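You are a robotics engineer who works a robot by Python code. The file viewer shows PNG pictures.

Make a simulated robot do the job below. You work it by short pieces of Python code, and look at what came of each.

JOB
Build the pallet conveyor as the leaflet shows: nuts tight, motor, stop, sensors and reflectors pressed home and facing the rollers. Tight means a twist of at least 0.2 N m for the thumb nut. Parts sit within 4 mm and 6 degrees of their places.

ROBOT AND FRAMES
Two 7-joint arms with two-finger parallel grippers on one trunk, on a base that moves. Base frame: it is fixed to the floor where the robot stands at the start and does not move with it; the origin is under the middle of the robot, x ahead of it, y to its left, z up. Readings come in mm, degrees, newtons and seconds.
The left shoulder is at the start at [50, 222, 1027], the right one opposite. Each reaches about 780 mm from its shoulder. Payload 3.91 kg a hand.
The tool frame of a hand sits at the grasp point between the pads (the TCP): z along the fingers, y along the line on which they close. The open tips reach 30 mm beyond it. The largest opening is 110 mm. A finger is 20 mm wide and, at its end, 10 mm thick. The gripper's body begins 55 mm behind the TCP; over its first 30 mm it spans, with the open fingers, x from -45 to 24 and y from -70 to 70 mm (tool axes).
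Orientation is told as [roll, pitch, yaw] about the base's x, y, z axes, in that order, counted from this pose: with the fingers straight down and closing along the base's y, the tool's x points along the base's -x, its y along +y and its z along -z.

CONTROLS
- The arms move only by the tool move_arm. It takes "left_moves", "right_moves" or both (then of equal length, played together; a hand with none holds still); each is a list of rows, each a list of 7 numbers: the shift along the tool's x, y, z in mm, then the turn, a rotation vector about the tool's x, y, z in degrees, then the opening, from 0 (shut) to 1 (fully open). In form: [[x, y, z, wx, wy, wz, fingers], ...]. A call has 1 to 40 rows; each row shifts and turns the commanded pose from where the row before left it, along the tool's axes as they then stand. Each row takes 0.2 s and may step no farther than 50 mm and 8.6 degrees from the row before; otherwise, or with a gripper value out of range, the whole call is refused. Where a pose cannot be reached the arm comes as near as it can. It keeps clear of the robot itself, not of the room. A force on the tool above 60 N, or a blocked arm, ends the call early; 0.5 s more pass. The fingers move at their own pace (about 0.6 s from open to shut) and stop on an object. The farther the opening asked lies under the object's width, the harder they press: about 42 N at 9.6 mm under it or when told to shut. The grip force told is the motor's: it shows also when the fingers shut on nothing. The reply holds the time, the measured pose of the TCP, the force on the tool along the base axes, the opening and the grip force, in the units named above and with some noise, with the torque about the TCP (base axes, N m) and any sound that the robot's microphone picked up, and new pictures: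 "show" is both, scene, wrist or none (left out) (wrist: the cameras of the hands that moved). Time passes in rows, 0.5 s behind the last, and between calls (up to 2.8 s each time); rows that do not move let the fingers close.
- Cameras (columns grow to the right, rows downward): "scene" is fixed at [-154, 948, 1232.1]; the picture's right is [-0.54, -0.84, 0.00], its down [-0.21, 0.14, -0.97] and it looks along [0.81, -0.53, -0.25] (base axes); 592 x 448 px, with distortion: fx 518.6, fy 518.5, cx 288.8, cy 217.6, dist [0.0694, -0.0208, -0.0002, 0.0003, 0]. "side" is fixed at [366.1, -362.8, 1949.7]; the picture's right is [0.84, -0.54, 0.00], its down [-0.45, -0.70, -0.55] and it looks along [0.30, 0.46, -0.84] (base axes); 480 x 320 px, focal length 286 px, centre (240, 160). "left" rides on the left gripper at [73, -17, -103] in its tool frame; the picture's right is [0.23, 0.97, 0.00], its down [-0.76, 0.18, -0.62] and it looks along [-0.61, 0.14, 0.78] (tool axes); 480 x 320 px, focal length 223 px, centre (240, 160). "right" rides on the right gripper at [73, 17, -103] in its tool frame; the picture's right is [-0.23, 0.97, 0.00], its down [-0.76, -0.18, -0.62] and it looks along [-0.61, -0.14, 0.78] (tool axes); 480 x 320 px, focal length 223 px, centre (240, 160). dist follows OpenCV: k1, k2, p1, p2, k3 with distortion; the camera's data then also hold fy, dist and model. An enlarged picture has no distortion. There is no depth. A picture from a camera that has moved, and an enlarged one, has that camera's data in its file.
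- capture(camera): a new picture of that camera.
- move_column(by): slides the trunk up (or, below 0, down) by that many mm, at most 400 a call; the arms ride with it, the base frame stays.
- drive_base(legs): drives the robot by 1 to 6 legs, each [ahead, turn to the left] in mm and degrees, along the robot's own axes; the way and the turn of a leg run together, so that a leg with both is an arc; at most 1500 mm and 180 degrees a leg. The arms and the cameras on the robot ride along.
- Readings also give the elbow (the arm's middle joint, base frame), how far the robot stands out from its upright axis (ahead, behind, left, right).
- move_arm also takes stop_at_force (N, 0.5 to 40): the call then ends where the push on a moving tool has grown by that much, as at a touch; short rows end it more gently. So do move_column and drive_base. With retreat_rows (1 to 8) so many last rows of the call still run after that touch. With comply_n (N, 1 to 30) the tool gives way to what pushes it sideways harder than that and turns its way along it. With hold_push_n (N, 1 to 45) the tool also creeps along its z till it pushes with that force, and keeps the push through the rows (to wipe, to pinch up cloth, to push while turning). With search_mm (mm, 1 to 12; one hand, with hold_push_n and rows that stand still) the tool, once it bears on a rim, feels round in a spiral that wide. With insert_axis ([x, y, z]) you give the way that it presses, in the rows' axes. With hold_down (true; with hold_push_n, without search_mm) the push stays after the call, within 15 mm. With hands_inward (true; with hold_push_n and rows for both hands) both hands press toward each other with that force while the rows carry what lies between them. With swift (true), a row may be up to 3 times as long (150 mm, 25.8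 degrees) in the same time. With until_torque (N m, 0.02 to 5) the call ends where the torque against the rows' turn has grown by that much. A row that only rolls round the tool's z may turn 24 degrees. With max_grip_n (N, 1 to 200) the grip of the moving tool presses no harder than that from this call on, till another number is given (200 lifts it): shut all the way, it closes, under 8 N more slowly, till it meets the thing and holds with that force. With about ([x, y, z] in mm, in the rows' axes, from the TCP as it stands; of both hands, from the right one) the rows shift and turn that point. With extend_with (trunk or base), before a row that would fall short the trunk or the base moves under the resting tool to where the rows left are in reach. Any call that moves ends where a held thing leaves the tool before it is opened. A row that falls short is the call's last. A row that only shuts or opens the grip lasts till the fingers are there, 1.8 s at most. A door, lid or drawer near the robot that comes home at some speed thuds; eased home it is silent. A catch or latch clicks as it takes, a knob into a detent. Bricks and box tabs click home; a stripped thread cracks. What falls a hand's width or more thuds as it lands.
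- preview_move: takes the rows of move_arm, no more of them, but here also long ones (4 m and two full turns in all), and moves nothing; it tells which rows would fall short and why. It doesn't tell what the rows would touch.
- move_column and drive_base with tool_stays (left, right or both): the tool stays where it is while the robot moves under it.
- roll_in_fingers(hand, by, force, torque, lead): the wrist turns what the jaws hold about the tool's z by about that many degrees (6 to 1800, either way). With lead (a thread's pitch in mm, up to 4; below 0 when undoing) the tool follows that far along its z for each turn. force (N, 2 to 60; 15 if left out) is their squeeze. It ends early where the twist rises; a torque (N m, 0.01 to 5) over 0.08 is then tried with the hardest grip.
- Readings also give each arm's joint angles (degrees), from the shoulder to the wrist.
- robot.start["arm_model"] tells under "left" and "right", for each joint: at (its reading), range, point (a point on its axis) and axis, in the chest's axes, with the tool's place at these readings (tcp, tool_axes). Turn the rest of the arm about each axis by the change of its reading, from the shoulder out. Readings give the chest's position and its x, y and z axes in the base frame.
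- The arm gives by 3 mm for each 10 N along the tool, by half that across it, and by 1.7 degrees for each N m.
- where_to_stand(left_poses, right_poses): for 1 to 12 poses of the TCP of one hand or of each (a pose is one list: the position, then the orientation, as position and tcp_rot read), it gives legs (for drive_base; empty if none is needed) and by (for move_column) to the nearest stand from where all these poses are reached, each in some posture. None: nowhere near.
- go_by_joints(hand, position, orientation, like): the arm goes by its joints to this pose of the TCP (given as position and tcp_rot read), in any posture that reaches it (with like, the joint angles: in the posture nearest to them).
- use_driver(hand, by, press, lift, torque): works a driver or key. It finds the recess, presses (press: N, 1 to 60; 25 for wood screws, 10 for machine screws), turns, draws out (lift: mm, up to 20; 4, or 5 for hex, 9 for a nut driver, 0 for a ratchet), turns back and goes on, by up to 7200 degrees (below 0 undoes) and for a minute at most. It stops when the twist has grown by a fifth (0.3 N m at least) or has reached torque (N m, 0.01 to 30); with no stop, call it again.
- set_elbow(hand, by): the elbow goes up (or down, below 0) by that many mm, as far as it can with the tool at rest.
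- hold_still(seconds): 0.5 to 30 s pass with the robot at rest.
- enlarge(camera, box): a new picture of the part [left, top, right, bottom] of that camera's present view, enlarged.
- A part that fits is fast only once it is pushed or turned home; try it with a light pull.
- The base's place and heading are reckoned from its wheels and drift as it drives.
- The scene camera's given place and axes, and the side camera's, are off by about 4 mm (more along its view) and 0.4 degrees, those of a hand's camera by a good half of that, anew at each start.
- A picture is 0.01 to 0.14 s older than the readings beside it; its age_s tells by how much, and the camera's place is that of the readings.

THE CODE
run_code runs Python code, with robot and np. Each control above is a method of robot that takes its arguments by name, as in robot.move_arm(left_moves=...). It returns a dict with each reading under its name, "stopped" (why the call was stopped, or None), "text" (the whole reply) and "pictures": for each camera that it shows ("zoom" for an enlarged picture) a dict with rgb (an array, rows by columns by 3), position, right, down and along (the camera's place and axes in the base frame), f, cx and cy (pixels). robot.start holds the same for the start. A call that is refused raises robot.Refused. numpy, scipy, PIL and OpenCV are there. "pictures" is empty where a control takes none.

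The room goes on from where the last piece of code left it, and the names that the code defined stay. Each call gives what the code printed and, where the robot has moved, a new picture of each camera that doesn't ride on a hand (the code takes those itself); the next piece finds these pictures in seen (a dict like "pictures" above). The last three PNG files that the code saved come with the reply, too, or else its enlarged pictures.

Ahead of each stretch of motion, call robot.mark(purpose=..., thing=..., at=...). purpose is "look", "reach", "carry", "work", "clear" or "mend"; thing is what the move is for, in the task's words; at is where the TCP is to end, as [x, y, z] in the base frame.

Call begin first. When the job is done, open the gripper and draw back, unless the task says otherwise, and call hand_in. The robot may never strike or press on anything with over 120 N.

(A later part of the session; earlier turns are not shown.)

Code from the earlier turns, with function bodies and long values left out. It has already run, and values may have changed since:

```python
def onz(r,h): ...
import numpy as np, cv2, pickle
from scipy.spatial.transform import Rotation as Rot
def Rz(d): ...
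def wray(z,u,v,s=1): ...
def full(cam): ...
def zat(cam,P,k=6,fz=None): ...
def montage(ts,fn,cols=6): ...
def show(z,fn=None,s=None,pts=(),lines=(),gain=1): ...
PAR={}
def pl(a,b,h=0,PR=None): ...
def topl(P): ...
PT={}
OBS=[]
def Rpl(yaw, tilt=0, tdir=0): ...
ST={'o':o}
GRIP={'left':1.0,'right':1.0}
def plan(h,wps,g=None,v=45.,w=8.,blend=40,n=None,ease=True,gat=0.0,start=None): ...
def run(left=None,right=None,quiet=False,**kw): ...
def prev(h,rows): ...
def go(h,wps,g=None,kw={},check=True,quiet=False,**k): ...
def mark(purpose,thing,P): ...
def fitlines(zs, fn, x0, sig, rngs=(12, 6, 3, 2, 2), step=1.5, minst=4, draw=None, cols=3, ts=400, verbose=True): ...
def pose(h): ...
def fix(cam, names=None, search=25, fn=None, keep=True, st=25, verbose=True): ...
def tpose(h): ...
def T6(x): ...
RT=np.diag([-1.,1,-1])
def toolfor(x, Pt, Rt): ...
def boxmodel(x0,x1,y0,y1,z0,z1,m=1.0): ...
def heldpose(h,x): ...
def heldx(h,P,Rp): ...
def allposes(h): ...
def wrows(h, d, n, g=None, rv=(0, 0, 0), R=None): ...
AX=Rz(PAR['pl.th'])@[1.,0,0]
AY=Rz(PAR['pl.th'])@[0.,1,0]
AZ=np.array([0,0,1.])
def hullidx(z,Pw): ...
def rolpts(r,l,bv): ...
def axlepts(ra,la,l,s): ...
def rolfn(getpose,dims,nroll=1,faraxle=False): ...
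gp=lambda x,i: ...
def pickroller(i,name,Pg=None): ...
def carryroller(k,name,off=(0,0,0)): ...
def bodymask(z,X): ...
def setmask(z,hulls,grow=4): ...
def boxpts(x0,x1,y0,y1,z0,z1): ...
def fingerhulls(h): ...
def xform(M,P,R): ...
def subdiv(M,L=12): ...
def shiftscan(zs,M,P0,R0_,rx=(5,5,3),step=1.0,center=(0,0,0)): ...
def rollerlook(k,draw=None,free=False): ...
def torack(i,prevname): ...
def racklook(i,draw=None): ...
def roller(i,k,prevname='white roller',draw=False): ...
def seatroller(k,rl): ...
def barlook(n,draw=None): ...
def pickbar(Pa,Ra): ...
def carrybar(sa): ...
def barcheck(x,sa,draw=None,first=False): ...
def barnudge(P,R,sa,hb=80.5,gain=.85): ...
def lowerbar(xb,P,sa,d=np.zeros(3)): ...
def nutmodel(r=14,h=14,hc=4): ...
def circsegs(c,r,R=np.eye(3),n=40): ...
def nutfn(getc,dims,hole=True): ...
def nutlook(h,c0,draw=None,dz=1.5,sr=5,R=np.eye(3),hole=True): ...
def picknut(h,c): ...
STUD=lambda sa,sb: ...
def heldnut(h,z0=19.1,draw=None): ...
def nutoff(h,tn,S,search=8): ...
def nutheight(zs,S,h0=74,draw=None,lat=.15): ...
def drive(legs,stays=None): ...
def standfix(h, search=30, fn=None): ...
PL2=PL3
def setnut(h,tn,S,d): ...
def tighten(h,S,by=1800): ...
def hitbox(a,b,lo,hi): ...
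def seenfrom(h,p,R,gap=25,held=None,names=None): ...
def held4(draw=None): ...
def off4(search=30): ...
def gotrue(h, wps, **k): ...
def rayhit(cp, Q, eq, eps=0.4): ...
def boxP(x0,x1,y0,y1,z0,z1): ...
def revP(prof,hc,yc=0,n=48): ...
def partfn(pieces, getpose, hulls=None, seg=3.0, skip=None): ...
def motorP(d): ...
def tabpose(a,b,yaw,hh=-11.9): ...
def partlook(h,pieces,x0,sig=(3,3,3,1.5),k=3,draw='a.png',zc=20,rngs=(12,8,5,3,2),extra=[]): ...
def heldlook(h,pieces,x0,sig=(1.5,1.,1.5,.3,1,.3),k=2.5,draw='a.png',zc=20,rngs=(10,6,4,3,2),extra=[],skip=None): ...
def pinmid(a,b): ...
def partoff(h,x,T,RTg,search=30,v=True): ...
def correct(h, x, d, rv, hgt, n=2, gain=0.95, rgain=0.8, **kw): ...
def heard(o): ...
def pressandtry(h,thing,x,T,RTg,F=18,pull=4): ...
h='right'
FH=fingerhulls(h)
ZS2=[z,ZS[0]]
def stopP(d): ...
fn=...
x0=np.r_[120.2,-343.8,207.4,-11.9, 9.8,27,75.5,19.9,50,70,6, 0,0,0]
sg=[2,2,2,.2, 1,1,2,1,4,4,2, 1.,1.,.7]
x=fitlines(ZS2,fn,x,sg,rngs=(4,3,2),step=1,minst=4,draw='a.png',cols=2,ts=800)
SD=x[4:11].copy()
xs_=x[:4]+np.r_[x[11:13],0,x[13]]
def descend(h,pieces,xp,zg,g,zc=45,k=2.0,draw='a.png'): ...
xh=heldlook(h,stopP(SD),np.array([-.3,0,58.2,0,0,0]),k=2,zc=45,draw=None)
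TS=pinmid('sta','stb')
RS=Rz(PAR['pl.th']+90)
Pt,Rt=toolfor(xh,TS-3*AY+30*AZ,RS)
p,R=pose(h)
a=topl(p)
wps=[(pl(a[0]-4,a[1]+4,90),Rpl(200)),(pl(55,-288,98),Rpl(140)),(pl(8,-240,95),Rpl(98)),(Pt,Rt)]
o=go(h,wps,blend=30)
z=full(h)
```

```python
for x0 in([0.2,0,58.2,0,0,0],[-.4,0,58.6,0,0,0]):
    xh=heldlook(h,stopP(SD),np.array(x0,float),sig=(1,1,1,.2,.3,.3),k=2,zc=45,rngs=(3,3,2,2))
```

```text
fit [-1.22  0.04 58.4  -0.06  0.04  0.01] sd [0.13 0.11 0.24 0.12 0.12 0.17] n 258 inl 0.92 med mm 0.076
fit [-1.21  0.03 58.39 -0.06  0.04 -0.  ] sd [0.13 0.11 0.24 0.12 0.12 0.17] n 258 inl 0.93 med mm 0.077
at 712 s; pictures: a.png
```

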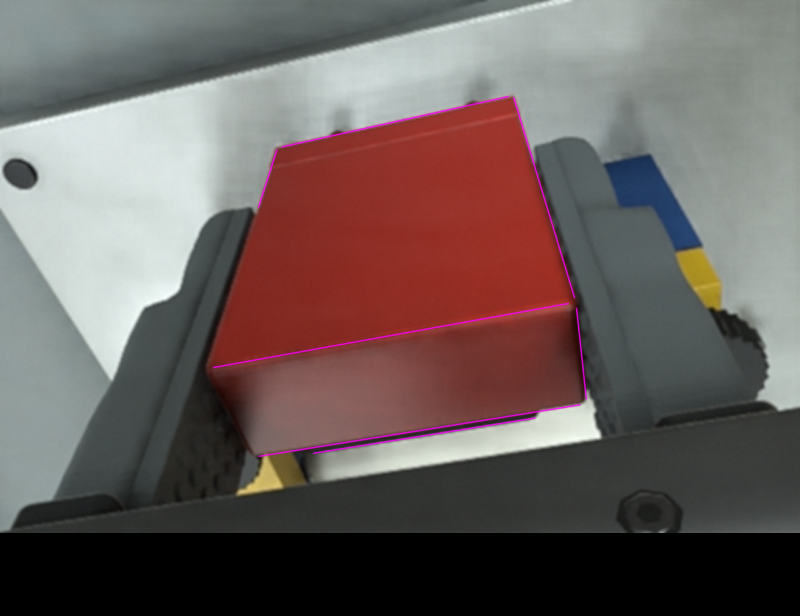

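```python
def partoff(h,x,T,RTg,search=40,names=None):
    n0=len(OBS);vv=fix(h,names=names,search=search,verbose=False);P,R=heldpose(h,x);Q=Rz(-PAR['pl.th'])
    rv=Rot.from_matrix(R@RTg.T).as_rotvec(degrees=True)
    print(' part from seat',np.round(Q@(P-T),2),'turn',np.round(Q@rv,2),vv,[o_['n'] for o_ in OBS[n0:]]);return P-T,rv
d,rv=partoff(h,xh,TS,RS)
o=correct(h,xh,d,rv,11.5);print(o['right_ft_force'])
d,rv=partoff(h,xh,TS,RS)
P,R=heldpose(h,xh)
z=zat('side',TS+[0,0,25],6)
fn=partfn(lambda x:stopP(SD),lambda x,z:(P,R))
show(z,'a.png',lines=fn(None,z),gain=1.1)
```

```text
part from seat [-0.34 -4.04 28.61] turn [ 0.83 -0.11  0.34] V77 ['scrFR', 'scrNR']
[0.2, 0.7, -1.1]
 part from seat [ 0.84 -0.37 10.67] turn [ 0.41 -0.43 -0.13] V78 ['scrFR', 'scrNR']
at 712 s; pictures: scene, side, a.png
```

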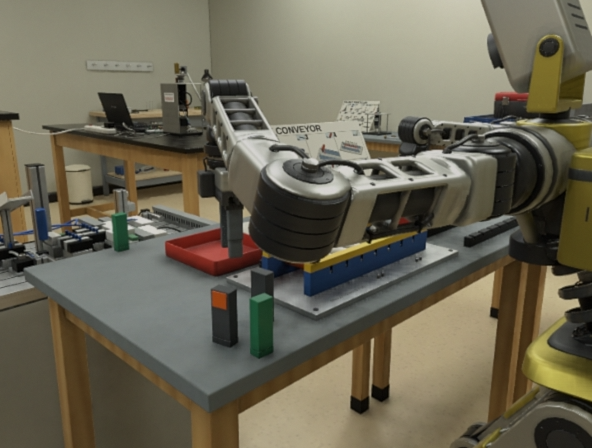

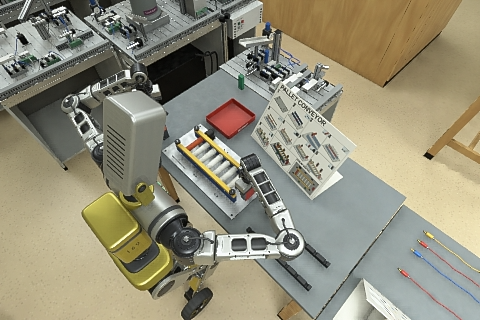

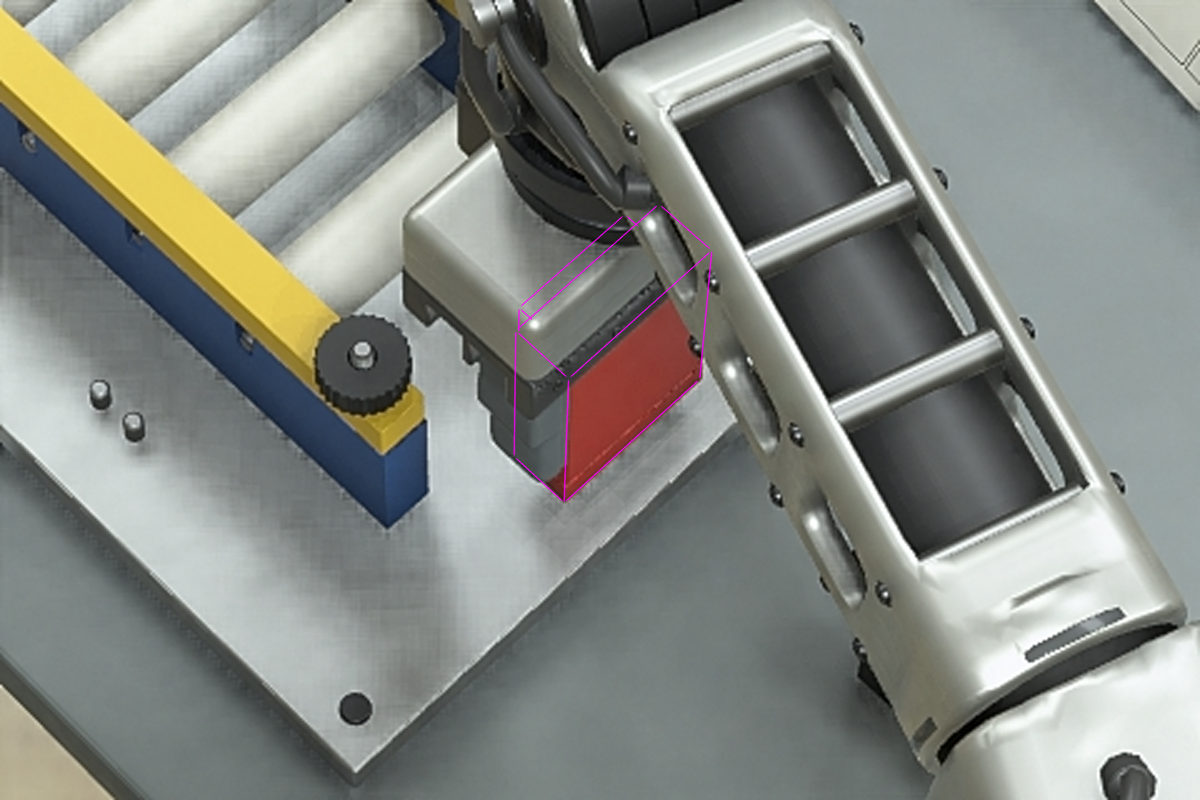

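```python
def seat(h,x,d,rv,T,RTg,F=12,names=None):
    p,R=tpose(h);P,_=heldpose(h,x);w=-rv*.5;Rw=Rot.from_rotvec(w,degrees=True).as_matrix()
    goal=P+np.r_[-d[:2]*.75,9.2-d[2]];dd=goal+Rw@(p-P)-p
    rows=wrows(h,dd,1,rv=w,R=R)+wrows(h,-15*AZ,9,R=Rw@R)
    o=run(**{h:rows},stop_at_force=F,quiet=True);print(o['stopped'],o[h+'_ft_force'],o[h+'_torque'],heard(o),o[h+'_position'])
    return partoff(h,x,T,RTg,names=names)
d,rv=seat(h,xh,d,rv,TS,RS)
x3=heldlook(h,stopP(SD),xh,sig=(1,1,1,.2,.5,.3),k=2,zc=45,rngs=(4,3,2,2))
```

```text
stopped in row 10 (right hand): the force on the tool changed by as much as was asked; the commanded pose now lies on the row's line, as far along as the tool got [-0.3, -1.7, 0.8] [0.02, 0.04, 0.02] ['heard: snap'] [679.5, 61.7, 919.4]
 part from seat [-0.11  0.37 -0.95] turn [ 0.05 -0.01 -0.17] V79 ['scrFR', 'scrNR']
fit [-1.07  0.03 58.05 -0.08 -0.12  0.17] sd [0.1  0.11 0.17 0.11 0.1  0.17] n 269 inl 0.88 med mm 0.070
at 715 s; pictures: scene, side, a.png
```

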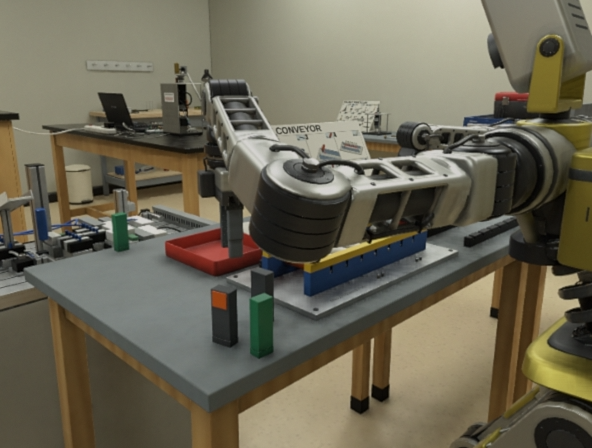

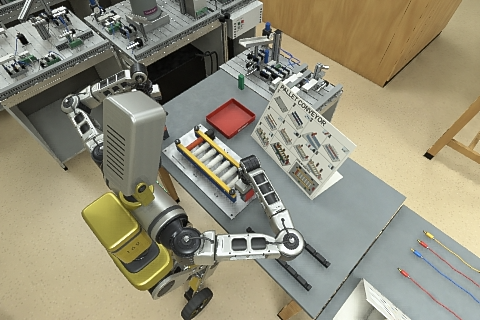

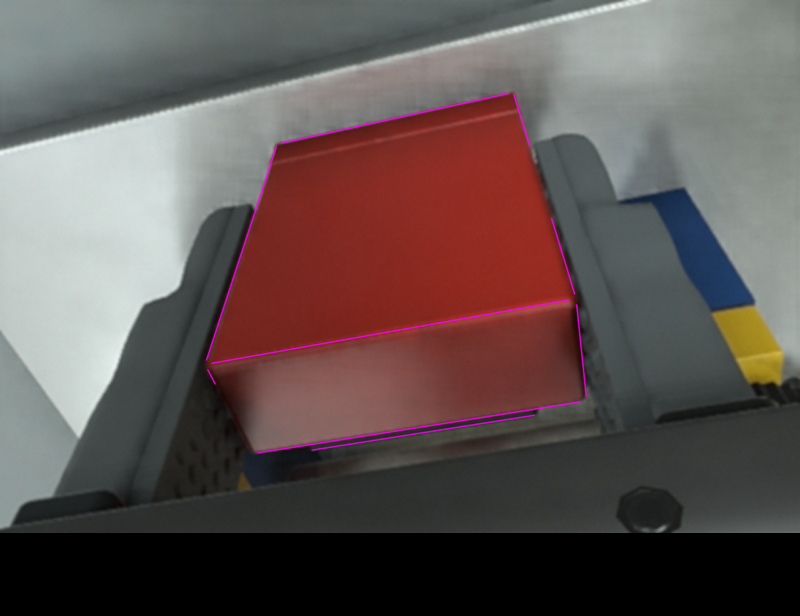

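```python
def trypull(h,thing,mm=3.0):
    mark('work',thing,tpose(h)[0]);z0=ST['o'][h+'_position'][2]
    o=run(**{h:wrows(h,mm*AZ,2)},stop_at_force=8,quiet=True);print('pull',o['stopped'],o[h+'_ft_force'],heard(o),'rose %.1f'%(o[h+'_position'][2]-z0));return o
o=trypull(h,'stop',3.5)
ZL=dict(s1=[zat('left',pl(-69,384,40),3)],s2=[zat('left',pl(-55,297,70),3)],r1=[zat('left',pl(-133,368,40),3)])
zc=zat('scene',pl(-85,360,30),5)
show(zc,'a.png',gain=1.5)
montage([cv2.resize(show(ZL[k][0],s=1),(600,400)) for k in ZL],'b.png',2)
zd=zat('side',pl(-85,350,30),6);show(zd,'c.png')
```

```text
pull None [0.1, -0.6, -7.3] [] rose 0.0
at 716 s; pictures: scene, side, a.png, b.png, c.png
```

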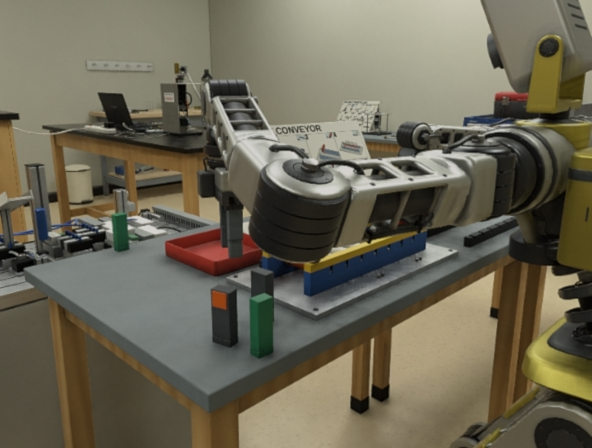

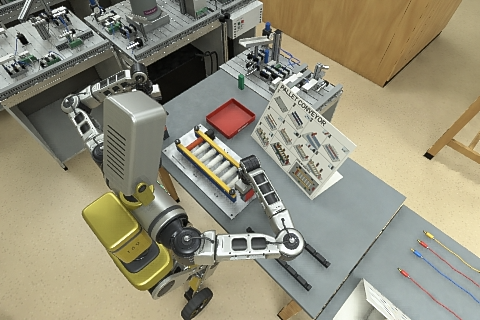

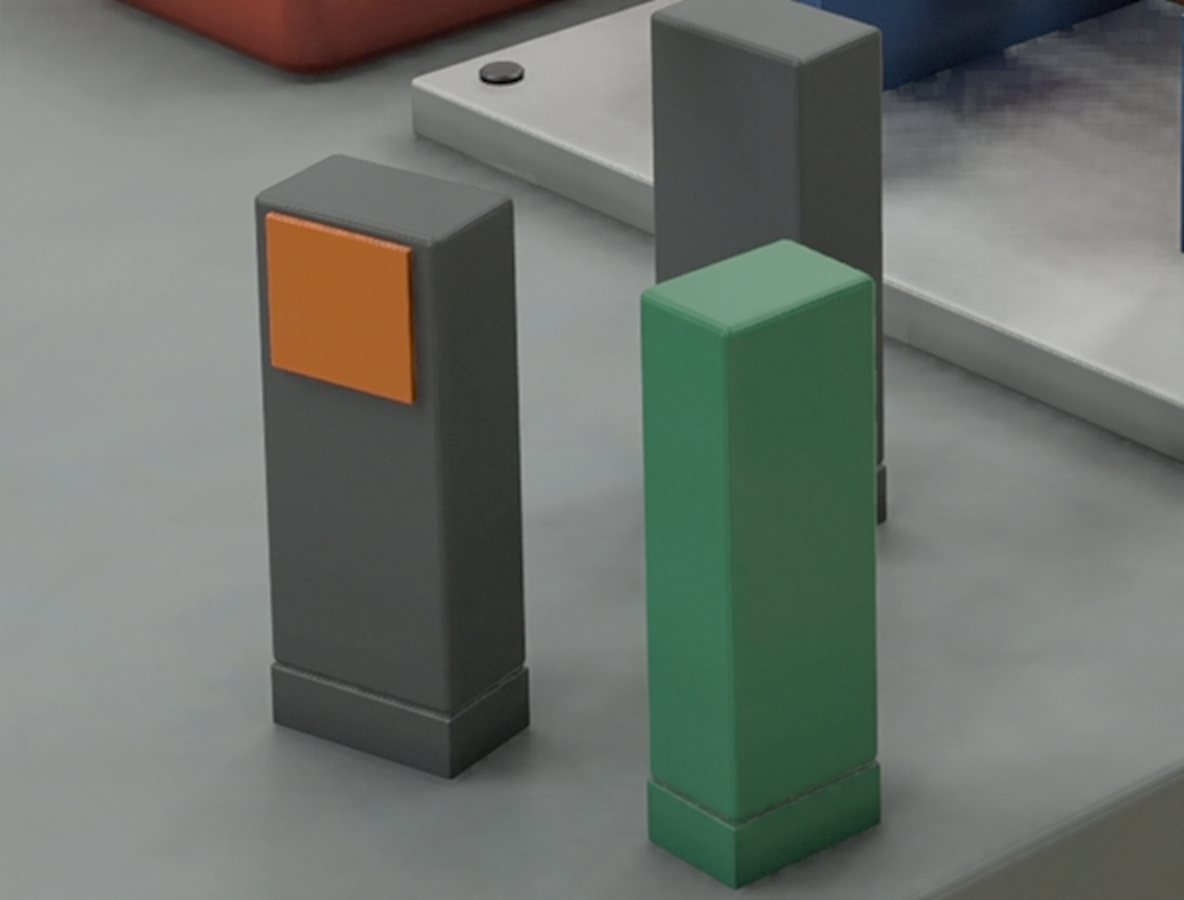

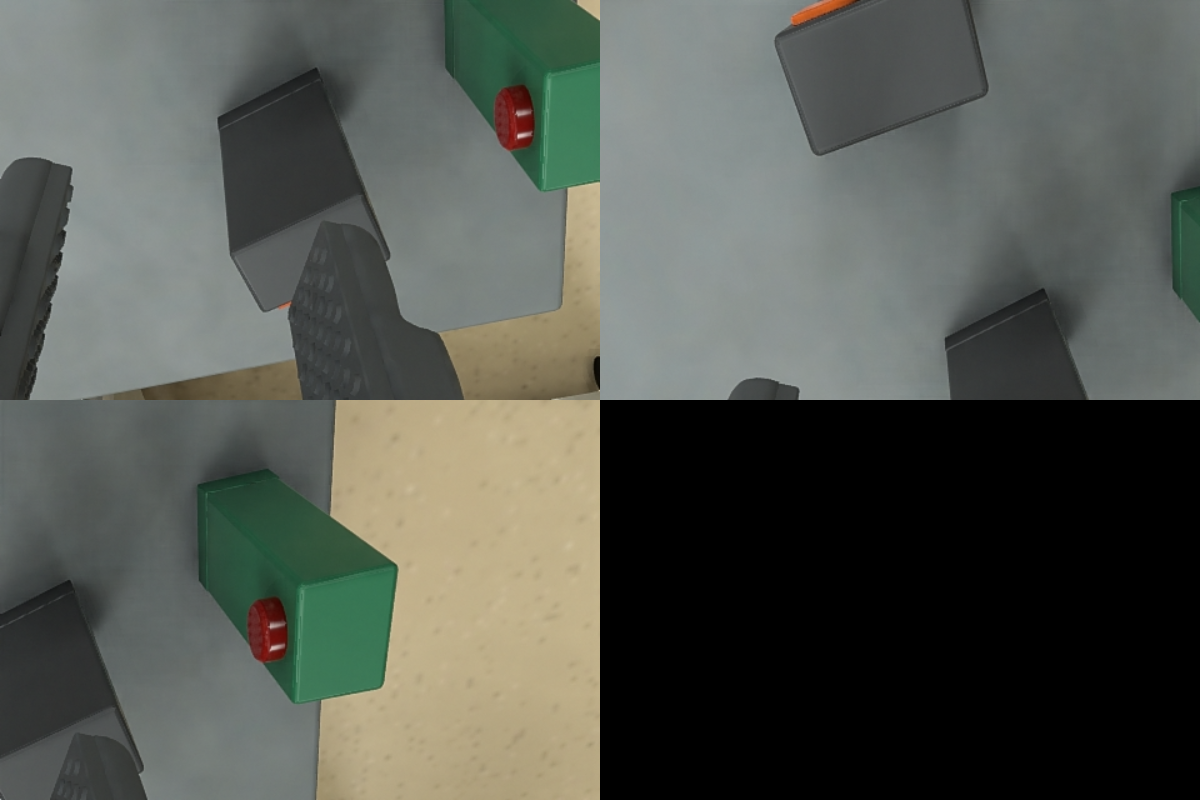

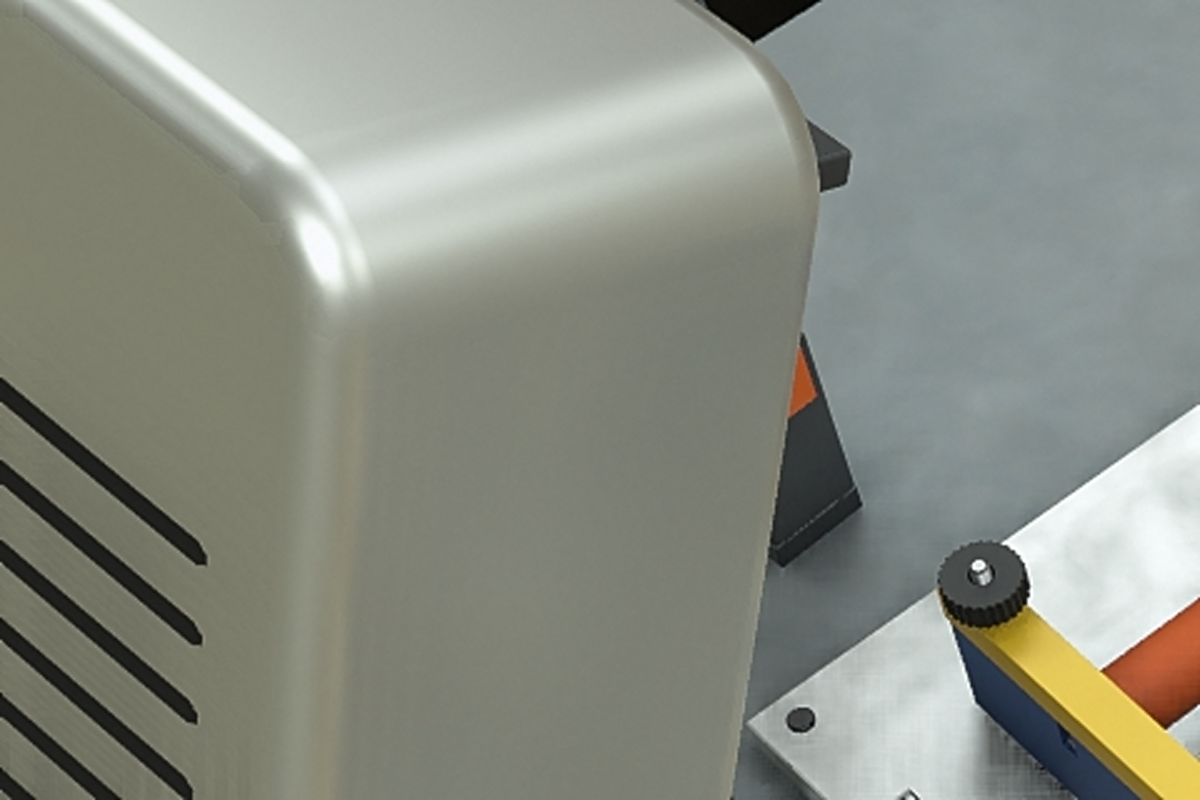

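```python
def gp(uvs,hh): return [topl(onz(wray(zc,*uv,2),pl(0,0,hh)[2]))[:2] for uv in uvs]
print('s1',np.round(gp([(275,722),(452,778),(530,725)],-11.9),1),np.round(gp([(256,197),(434,243),(512,199),(337,153)],74),1))
print('r1',np.round(gp([(650,840),(737,888),(881,822)],-11.9),1),np.round(gp([(641,293),(728,335),(874,278),(786,238)],74),1))
print('s2',np.round(gp([(887,520)],-11.9),1),np.round(gp([(652,13),(802,63),(881,30)],74),1))
```

```text
s1 [[-55.4 398.6]
 [-87.7 390.2]
 [-83.3 371.7]] [[-56.4 399. ]
 [-88.3 391. ]
 [-83.4 372.6]
 [-51.1 380.1]]
r1 [[-122.2  381.1]
 [-141.1  381.1]
 [-141.9  353.7]] [[-122.8  381.4]
 [-142.1  382.1]
 [-142.   354.4]
 [-122.5  353.7]]
s2 [[-70.6 285.6]] [[-38.9 307.3]
 [-72.5 305. ]
 [-70.5 286.2]]
at 716 s; pictures: none, as the robot has not moved
```

```python
def sensP(d):
    D,W,H,bw,b0,b1,bt=d
    return [boxP(-D,D,-W,W,0,H),boxP(D,D+bt,-bw,bw,b0,b1)]
def reflP(d):
    D,W,H,r,hc,bt=d
    return [boxP(-D,D,-W,W,0,H),revP([(r,D),(r,D+bt-.6),(r-.6,D+bt)],hc,n=32)]
FHL=fingerhulls('left')
def wbox(x,D,W,H=86):
    P,R=tabpose(*x[:4]);return boxP(-D,D,-W,W,0,H)[1]@R.T+P
def fitpost(Pf,xp,dims,sd,zs,occ=[],draw='a.png',vs=(2.5,2.5,2)):
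    n=len(dims)
    fn=partfn(lambda x:Pf(x[4:4+n]),lambda x,z_:tabpose(*(x[:4]+(np.r_[x[-3:-1],0,x[-1]] if z_['cam']=='left' else 0))),hulls=lambda z_:(FHL if z_['cam']=='left' else [])+occ)
    x0=np.r_[xp,dims,0,0,0];sg=np.r_[2,2,3,.3,sd,vs]
    zl=[z for z in zs if z['cam']=='left']
    if zl:
        P,R=tabpose(*xp);M=boxmodel(-dims[0],dims[0],-dims[1],dims[1],0,dims[2]);g=shiftscan(zl,M,P,R,rx=(6,6,3),step=1);g=Rz(xp[2])@g;x0[-3:]=g;print('scan',g)
    x=fitlines(zs,fn,x0,sg,rngs=(6,4),step=1,minst=3,verbose=False);fn.cache.clear()
    return fitlines(zs,fn,x,sg,rngs=(4,3,2),step=1,minst=3,draw=draw,cols=2,ts=600)
xs1=fitpost(sensP,[-69.6,385.3,104.5,-11.9],[9.7,16.7,86,13,60,84,1.2],[.5,.5,1,1,2,2,.5],[zc,ZL['s1'][0]])
xr1=fitpost(reflP,[-132.2,367.6,-1,-11.9],[9.7,13.8,86,7,72,4],[.5,.5,1,1,3,1],[zc,ZL['r1'][0]],draw='b.png')
xs2=fitpost(sensP,[-54.7,296.8,274.5,-11.9],xs1[4:11],[.05]*7,[zc,ZL['s2'][0],zd],occ=[wbox(xr1,10.3,14.3)],draw='c.png')
```

```text
scan [ 1.252 -4.841  3.   ]
fit [-69.67 385.63 103.28 -11.93   9.53  16.69  85.98  13.22  60.28  84.41   1.65   1.55  -5.89   3.7 ] sd [0.44 0.34 0.26 0.28 0.07 0.06 0.13 0.12 0.17 0.22 0.15 0.45 0.5  0.61] n 622 inl 0.80 med mm 0.077
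scan [ 0.947 -3.017 -1.   ]
fit [-132.47  368.     -0.86  -11.96    9.53   13.6    86.22    6.68   73.93    5.13    2.17   -4.81    1.69] sd [0.4  0.35 0.26 0.28 0.05 0.06 0.13 0.15 0.35 0.17 0.48 0.48 0.51] n 700 inl 0.82 med mm 0.094
scan [ 1.389 -4.906  2.   ]
fit [-54.33 296.53 273.61 -12.03   9.55  16.64  86.    13.22  60.27  84.41   1.64   0.87  -4.17   4.35] sd [0.11 0.1  0.3  0.12 0.04 0.04 0.05 0.05 0.05 0.05 0.04 0.14 0.13 0.67] n 381 inl 0.85 med mm 0.093
at 716 s; pictures: a.png, b.png, c.png
```

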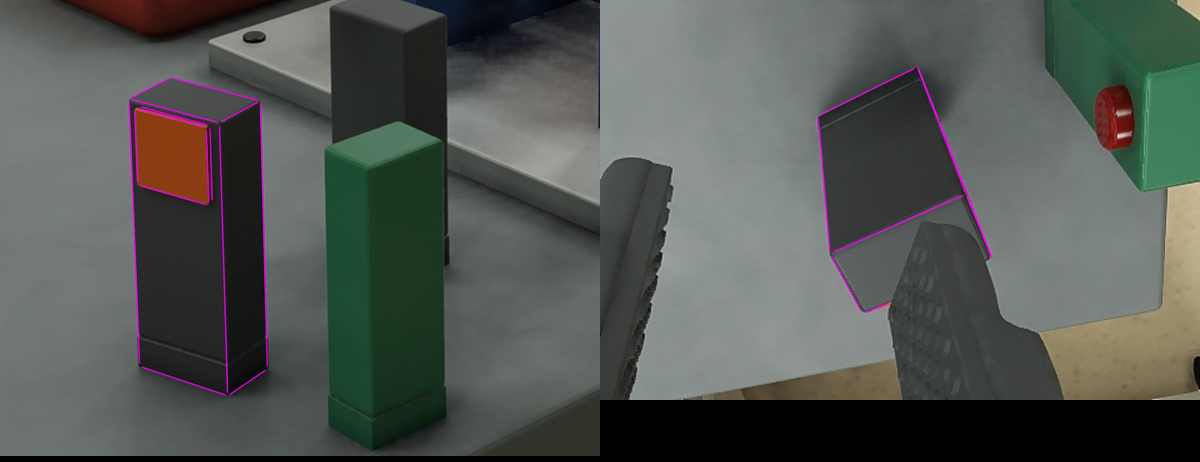

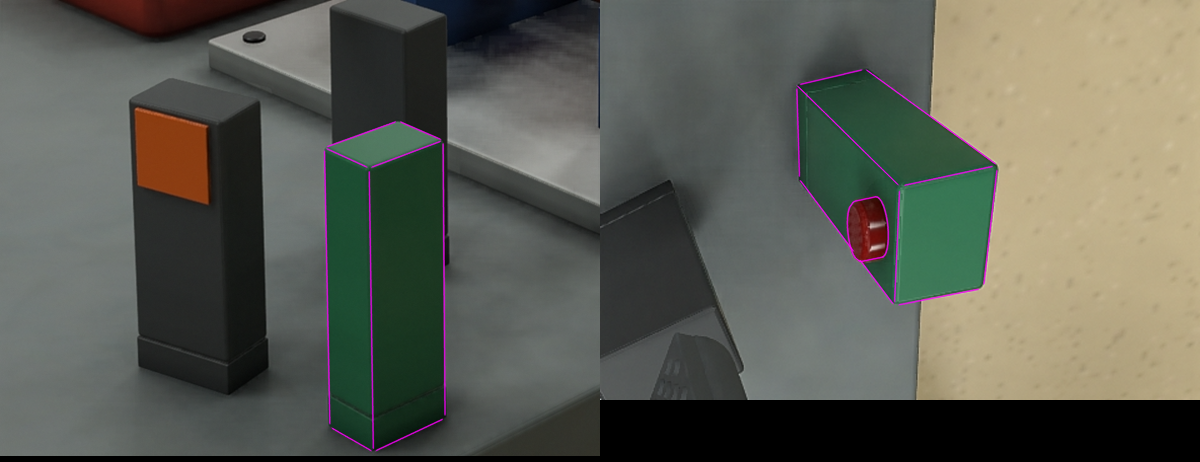

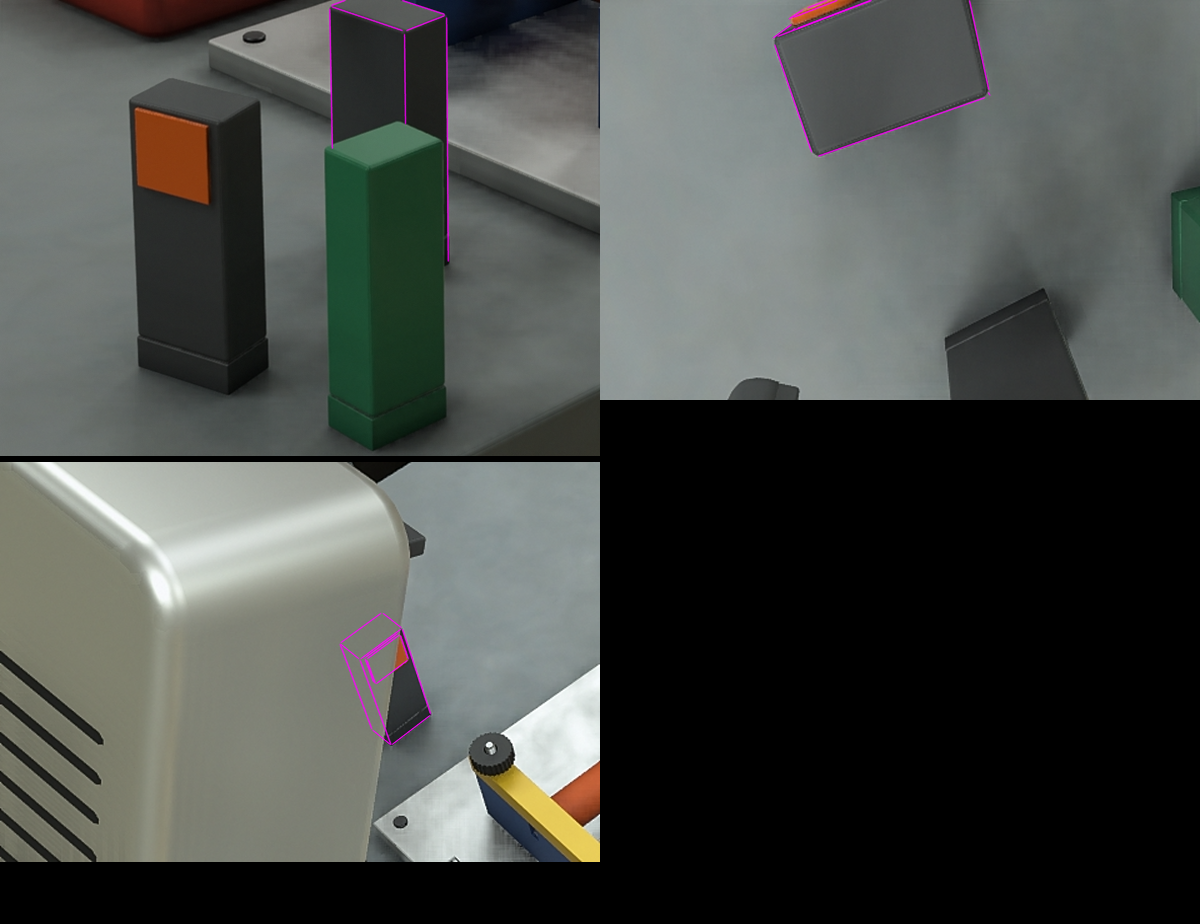

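```python
h='right';p,R=pose(h);a=topl(p)
mark('clear','stop',pl(-10,-390,150))
pre=wrows(h,-2.2*AZ,1,g=0.0)+wrows(h,0*AZ,1,g=0.66);GRIP[h]=.66
rows=plan(h,[(pl(a[0],a[1],140),None),(pl(-10,-390,150),Rpl(100))],blend=25);print(prev(h,pre+rows))
o=run(right=pre+rows)
def rbox(D,W,z0,z1,r=1.2,n=5):
    P=[]
    for sx in(-1,1):
        for sy in(-1,1):
            for a_ in np.linspace(0,np.pi/2,n):
                P.append([sx*(D-r+r*np.cos(a_)),sy*(W-r+r*np.sin(a_)),z0])
                for b_ in np.linspace(0,np.pi/2,n):P.append([sx*(D-r+r*np.cos(a_)*np.cos(b_)),sy*(W-r+r*np.sin(a_)*np.cos(b_)),z1-r+r*np.sin(b_)])
    return('rev',np.array(P))
def sens2(d):
    D,W,H,r=d;return [boxP(-D,D,-W,W,0,10.5),rbox(D,W,10.5,H,r),boxP(D,D+1.2,-13.2,13.2,60.3,84.4)]
def refl2(d):
    D,W,H,r=d;return [boxP(-D,D,-W,W,0,10.5),rbox(D,W,10.5,H,r),revP([(6.7,D),(6.7,D+4.1),(6.1,D+4.7)],73.9,n=32)]
skipband=lambda Q,z:np.abs(Q[:,2]-10.5)<.3
for nm,Pf,xx,W,zl in(('s',sens2,xs1,17,ZL['s1'][0]),('r',refl2,xr1,14,ZL['r1'][0])):
    fn=partfn(lambda x:Pf(x[4:8]),lambda x,z_:tabpose(*(x[:4]+(np.r_[x[-3:-1],0,x[-1]] if z_['cam']=='left' else 0))),hulls=lambda z_:(FHL if z_['cam']=='left' else []),skip=skipband)
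    x=fitlines([zc,zl],fn,np.r_[xx[:4],10,W,86.3,1.2,xx[-3:]],[2,2,2,.3,.4,.4,1,.4,2,2,2],rngs=(4,3,2,2),step=1,minst=3,draw='b.png' if nm=='s' else 'c.png',cols=2,ts=600)
    if nm=='s':SN=x[4:8].copy()
    else:RF=x[4:8].copy()
h='left';LOFF=pl(1.5,-5,3)-pl(0,0,0)
P1,_=tabpose(*xs1[:3]);mark('reach','sensor',P1+[0,0,66])
o=go(h,[(P1+LOFF+[0,0,126],Rpl(xs1[2]))],g=0.43)
z=full(h);show(z,'a.png')
```

```text
True
t=718.2 stop=None
 right p=[703.7, -112.8, 1010.9] r=[0.0, 0.0, 111.2] F=[0.4, 0.4, 0.2] T=[0.02, 0.01, 0.01] gap=72.4 gf=0.2
    q=[93.7, 73.4, -74.4, 113.9, -81.0, 107.0, 121.6] elbow=[522.6, -319.6, 1114.2]
 base=[274.9, 145.1, 10.7] chest=[277.6, 144.6, 1101.2]
 >> right joints allow a turn about the tool's z of: [50.0, -290.0]
 >> stops so far: 1
   plate coords right [  -9.47 -388.81  149.62] rpy [ -0.08   0.04 100.37]
fit [-69.3  385.35 103.62 -12.01   9.97  16.97  86.25   1.31   1.26  -4.33   1.77] sd [0.43 0.33 0.29 0.25 0.09 0.07 0.12 0.22 0.44 0.51 0.58] n 587 inl 0.94 med mm 0.049
fit [-132.18  367.73   -1.33  -11.89    9.88   13.91   86.32    1.17    1.56   -4.19    1.16] sd [0.39 0.35 0.28 0.27 0.07 0.08 0.13 0.18 0.47 0.46 0.46] n 528 inl 0.97 med mm 0.047
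t=720.0 stop=None
 left p=[498.8, 632.2, 979.4] r=[0.2, 0.2, 114.1] F=[-0.3, -0.8, -0.3] T=[0.0, 0.02, 0.0] gap=47.5 gf=0.0
    q=[85.0, 95.9, -71.8, 116.1, -83.4, 101.7, -55.7] elbow=[219.2, 662.9, 1106.6]
 base=[274.9, 145.1, 10.7] chest=[277.7, 144.7, 1101.2]
 >> left joints allow a turn about the tool's z of: [110.0, -220.0]
 >> stops so far: 1
   plate coords left [-70.14 380.24 117.18] rpy [  0.15   0.09 103.25]
at 720 s; pictures: scene, side, b.png, c.png, a.png
```

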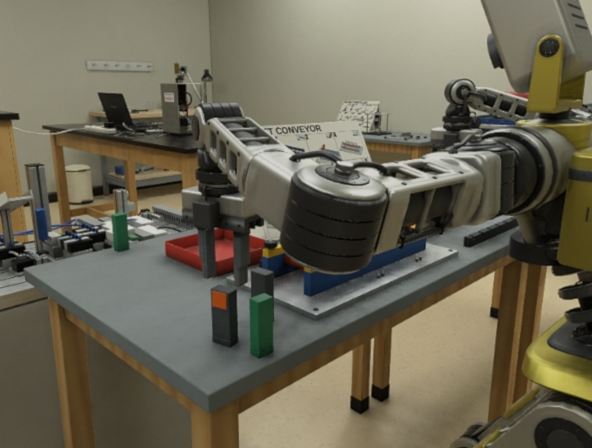

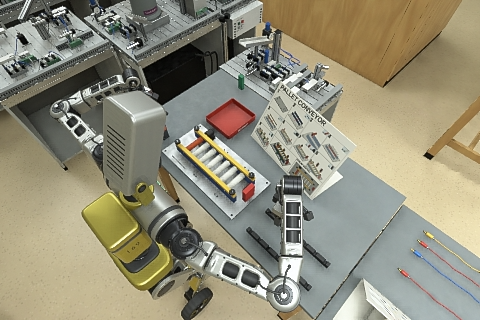

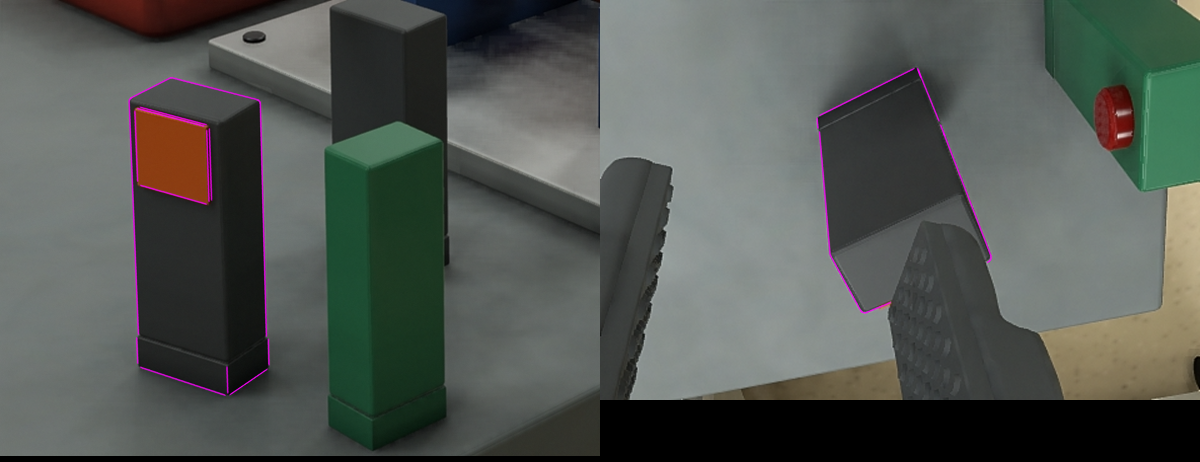

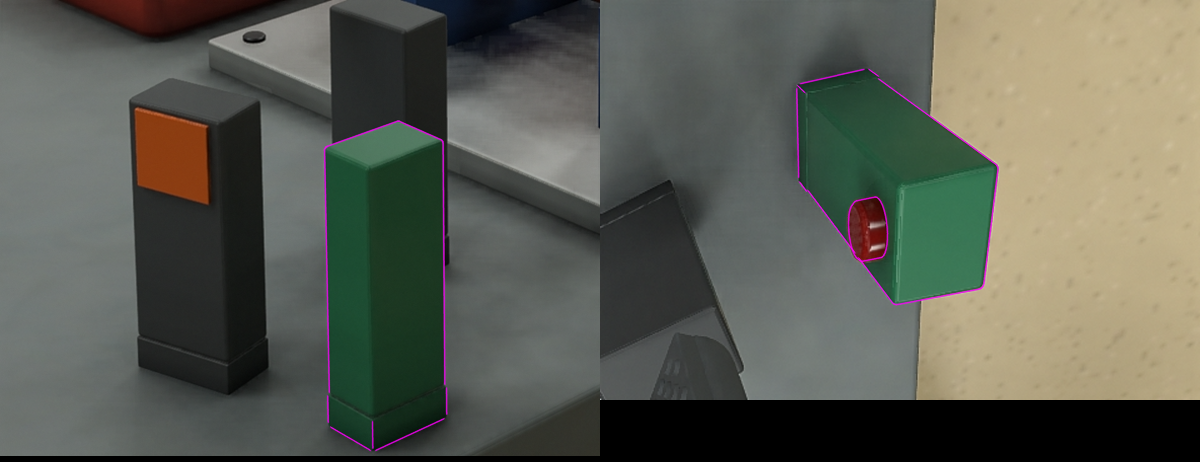

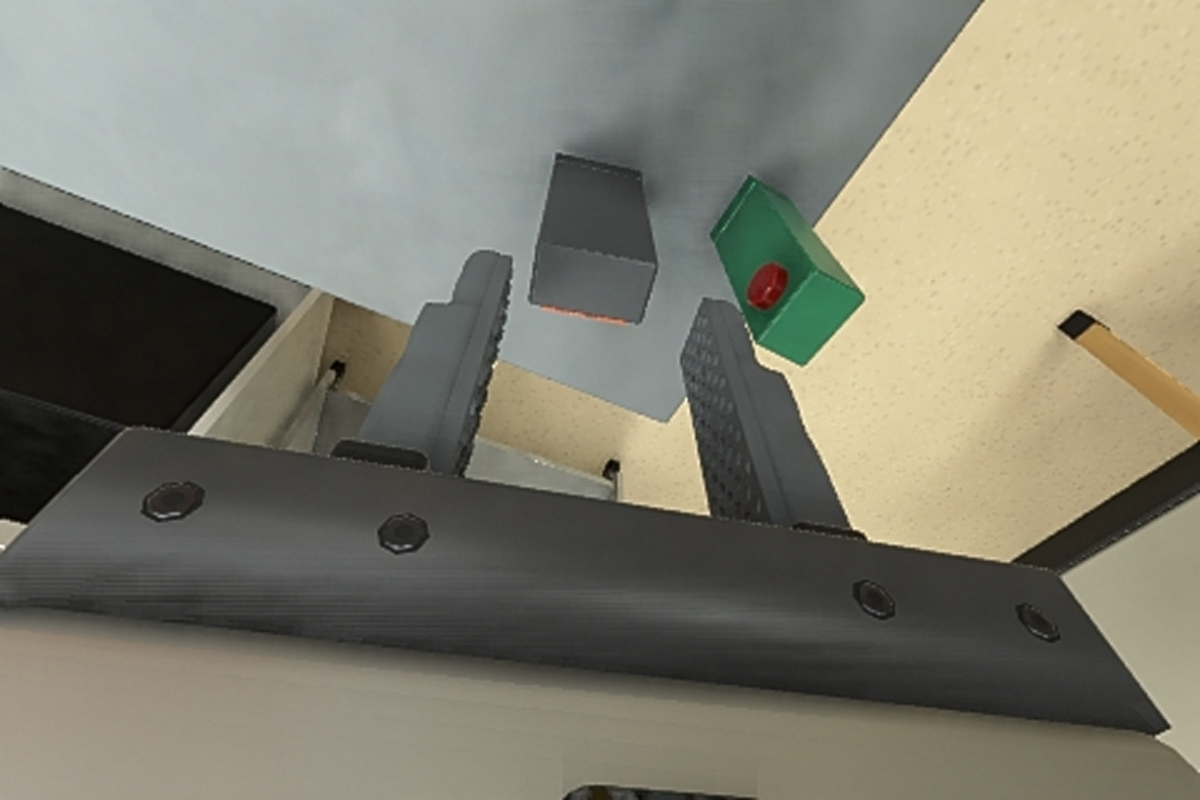

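```python
SN=np.array([10,17,86.3,1.2]);RF=np.array([9.95,13.95,86.3,1.2])
def postlook(h,pieces,xp,k=2.5,draw='a.png',scan=(5,5,3)):
    P,R=tabpose(*xp);z=zat(h,P+[0,0,55],k);FH=fingerhulls(h);setmask(z,FH,2)
    D,W=pieces[0][1][:,:2].max(0)-.3;g=Rz(xp[2])@shiftscan([z],boxmodel(-D,D,-W,W,0,86),P,R,rx=scan,step=1);x0=np.array(xp,float)+np.r_[g[:2],0,g[2]]
    fn=partfn(lambda x:pieces,lambda x,z:tabpose(*x[:4]),hulls=lambda z_:FH,skip=skipband)
    x=fitlines([z],fn,x0,[2,2,2,2],rngs=(6,4),step=1,minst=3,verbose=False);fn.cache.clear()
    x=fitlines([z],fn,x,[2,2,2,2],rngs=(3,2,2),step=1,minst=3,draw=draw,cols=1,ts=700);return x
def inhand(h,pieces,x0,sig=(1,1,1,.2,.4,.3),k=2.,draw='a.png',scan=(3,3,2),zc=55):
    P,R=heldpose(h,x0);z=zat(h,P+R@[0,0,zc],k);FH=fingerhulls(h);setmask(z,FH,2);p_,R_=tpose(h);x0=np.array(x0,float)
    D,W=pieces[0][1][:,:2].max(0)-.3
    if scan is not None:x0[:3]+=R_.T@R@shiftscan([z],boxmodel(-D,D,-W,W,0,86),P,R,rx=scan,step=.5)
    def gp(x,z_):
        t,Rr=T6(x);return p_+R_@t,R_@Rr@RT
    fn=partfn(lambda x:pieces,gp,hulls=lambda z_:FH,skip=skipband)
    x=fitlines([z],fn,x0,sig,rngs=(4,3),step=1,minst=3,verbose=False);fn.cache.clear();x[3:]=x0[3:]*.5+x[3:]*.5
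    return fitlines([z],fn,x,sig,rngs=(3,2,2),step=1,minst=3,draw=draw,cols=1,ts=700)
def descend(h,pieces,xp,zg,g,flip=False,draw='a.png'):
    P,R=tabpose(*xp);t=heldx(h,P,R@Rz(180) if flip else R);print(' part in tool',np.round(t,2));dz=t[2]-zg
    rows=[[float(t[0]*.95),float(t[1]*.95),float(dz*.2),0,0,float(t[5]*.8),g],[0,0,float(dz*.5),0,0,0,g],[0,0,float(dz*.3),0,0,0,g]]
    o=run(**{h:rows},quiet=True);print(o['stopped'],o[h+'_ft_force'])
    return inhand(h,pieces,np.array([0,0,zg,0,0,0.]),sig=(2,2,2,.3,.3,1),draw=draw)
xp=postlook(h,sens2(SN),xs1[:4]+[1.5,-5,0,2],draw='b.png')
t=descend(h,sens2(SN),xp,68,.43)
```

```text
fit [-67.52 380.86 104.3  -12.08] sd [0.08 0.13 0.36 0.29] n 276 inl 0.93 med mm 0.050
 part in tool [ -0.2   -3.02 129.26   0.15  -0.08  -1.05]
None [-0.1, 0.6, -0.1]
fit [-1.5   0.03 66.75  0.12 -0.35 -0.05] sd [0.13 0.08 0.22 0.07 0.15 0.29] n 261 inl 1.00 med mm 0.027
at 721 s; pictures: scene, side, b.png, a.png
```

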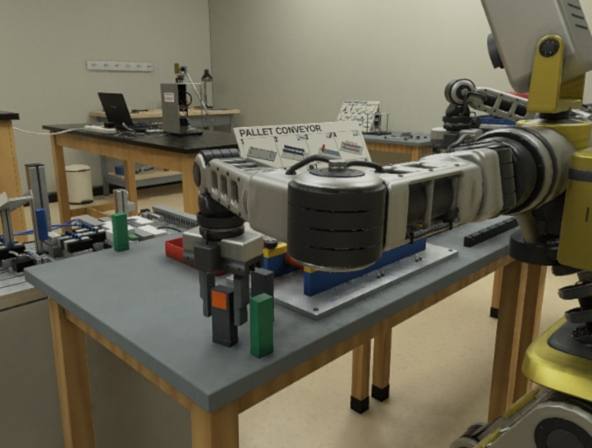

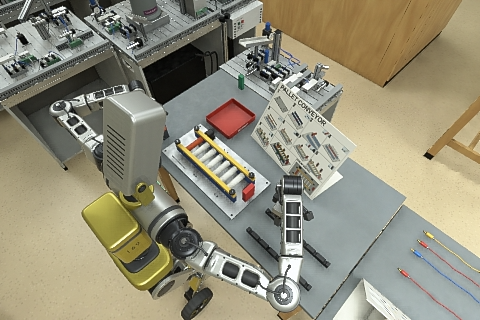

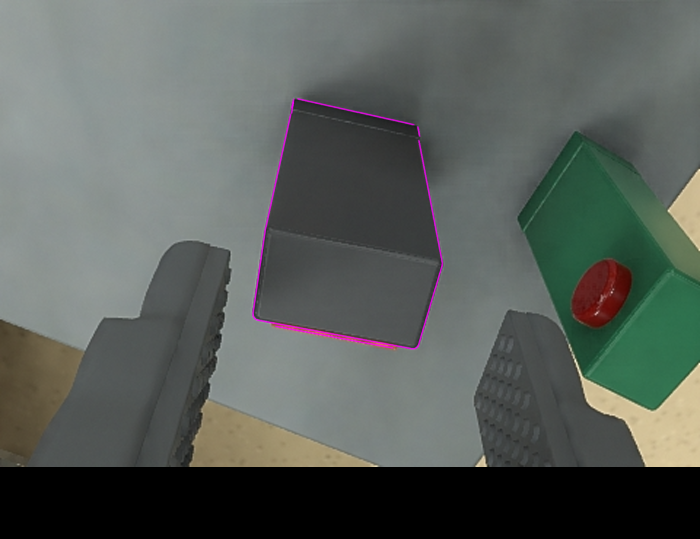

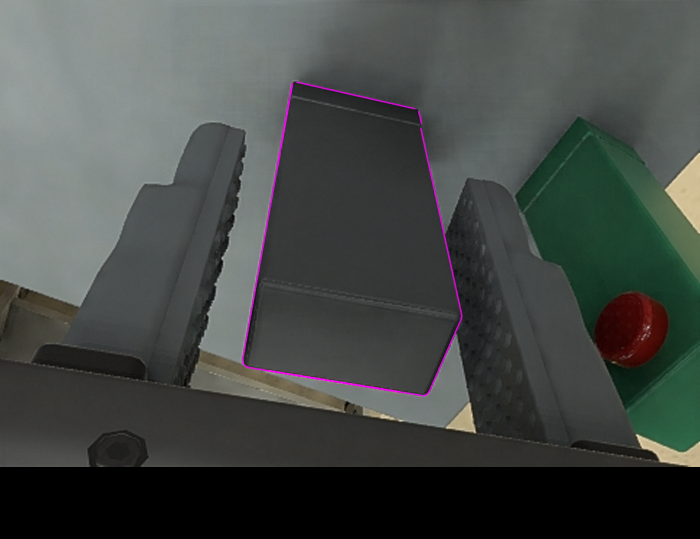

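```python
o=run(left=[[-.8,0,0,0,0,0,0.0]]);assert 31<o['left_finger_gap']<35
xh=inhand(h,sens2(SN),np.r_[t[0]+.5,0,t[2],0,t[4],0],draw=None)
T2=pinmid('s2a','s2b');T1=pinmid('s1a','s1b');RSn=Rz(PAR['pl.th']+180);print(topl(T2),topl(T1))
mark('carry','sensor',toolfor(xh,T2,RSn)[0])
Pt,Rt=toolfor(xh,T2+3*AX+30*AZ,RSn)
p,R=pose(h);a=topl(p)
wps=[(pl(a[0]+3,a[1],128),None),(pl(10,320,157),Rpl(122)),(pl(92,110,157),Rpl(152)),(pl(99,-85,140),Rpl(177)),(Pt,Rt)]
o=go(h,wps,blend=40)
fix(h,search=50,fn='b.png');allposes(h)
z=full(h);show(z,'c.png',pts=[PT[n](PAR) for n in PL2])
xh2=inhand(h,sens2(SN),xh)
```

```text
t=721.7 stop=None
 left p=[503.3, 634.4, 917.0] r=[0.1, 0.3, 114.9] F=[0.0, 0.6, 1.0] T=[0.02, 0.03, -0.03] gap=33.4 gf=41.7
    q=[78.1, 96.7, -77.9, 117.0, -88.4, 89.6, -55.5] elbow=[213.5, 665.6, 1110.2]
 base=[274.9, 145.1, 10.7] chest=[277.7, 144.7, 1101.2]
 >> left joints allow a turn about the tool's z of: [110.0, -220.0]
 >> stops so far: 1
   plate coords left [-65.56 380.4   55.49] rpy [  0.2    0.25 104.09]
fit [-1.51 -0.26 66.91  0.04 -0.29  0.04] sd [0.18 0.09 0.41 0.17 0.24 0.25] n 143 inl 1.00 med mm 0.033
[  92.61  -113.198    0.   ] [92.61 22.64  0.  ]
t=725.4 stop=None
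 left p=[755.4, 179.4, 955.9] r=[-0.3, 0.5, -169.3] F=[-0.5, 0.2, -1.2] T=[0.0, -0.04, 0.02] gap=33.4 gf=42.1
    q=[93.9, -0.2, -87.2, 67.7, -88.0, 94.1, 67.9] elbow=[580.4, 407.5, 1126.0]
 base=[274.9, 145.2, 10.7] chest=[277.4, 144.9, 1103.8]
 >> left joints allow a turn about the tool's z of: [240.0, -100.0]
 >> stops so far: 1
   plate coords left [  95.8  -113.55   93.26] rpy [ -0.26   0.48 179.85]
view (144, 'left') n 3 med mm 0.02 worst s1b 0.02
left ['scrFR', 's1a', 's1b']
V80.tx=-0.89(0.59) V80.rx=0.03(0.14) V80.ty=-0.55(0.48) V80.ry=0.04(0.11) V80.tz=0.07(0.19) V80.rz=-0.18(0.05)
tcp  [  96.72 -113.08   95.44] [ -0.3    0.5  179.84]
cam  [  95.8  -113.55   93.26] [ -0.26   0.48 179.85]
true [  96.04 -112.65   92.84] [  -0.35    0.49 -179.98]
fit [-1.42 -0.23 66.7   0.06 -0.34  0.06] sd [0.17 0.1  0.41 0.17 0.24 0.25] n 139 inl 1.00 med mm 0.017
at 725 s; pictures: scene, side, b.png, c.png, a.png
```

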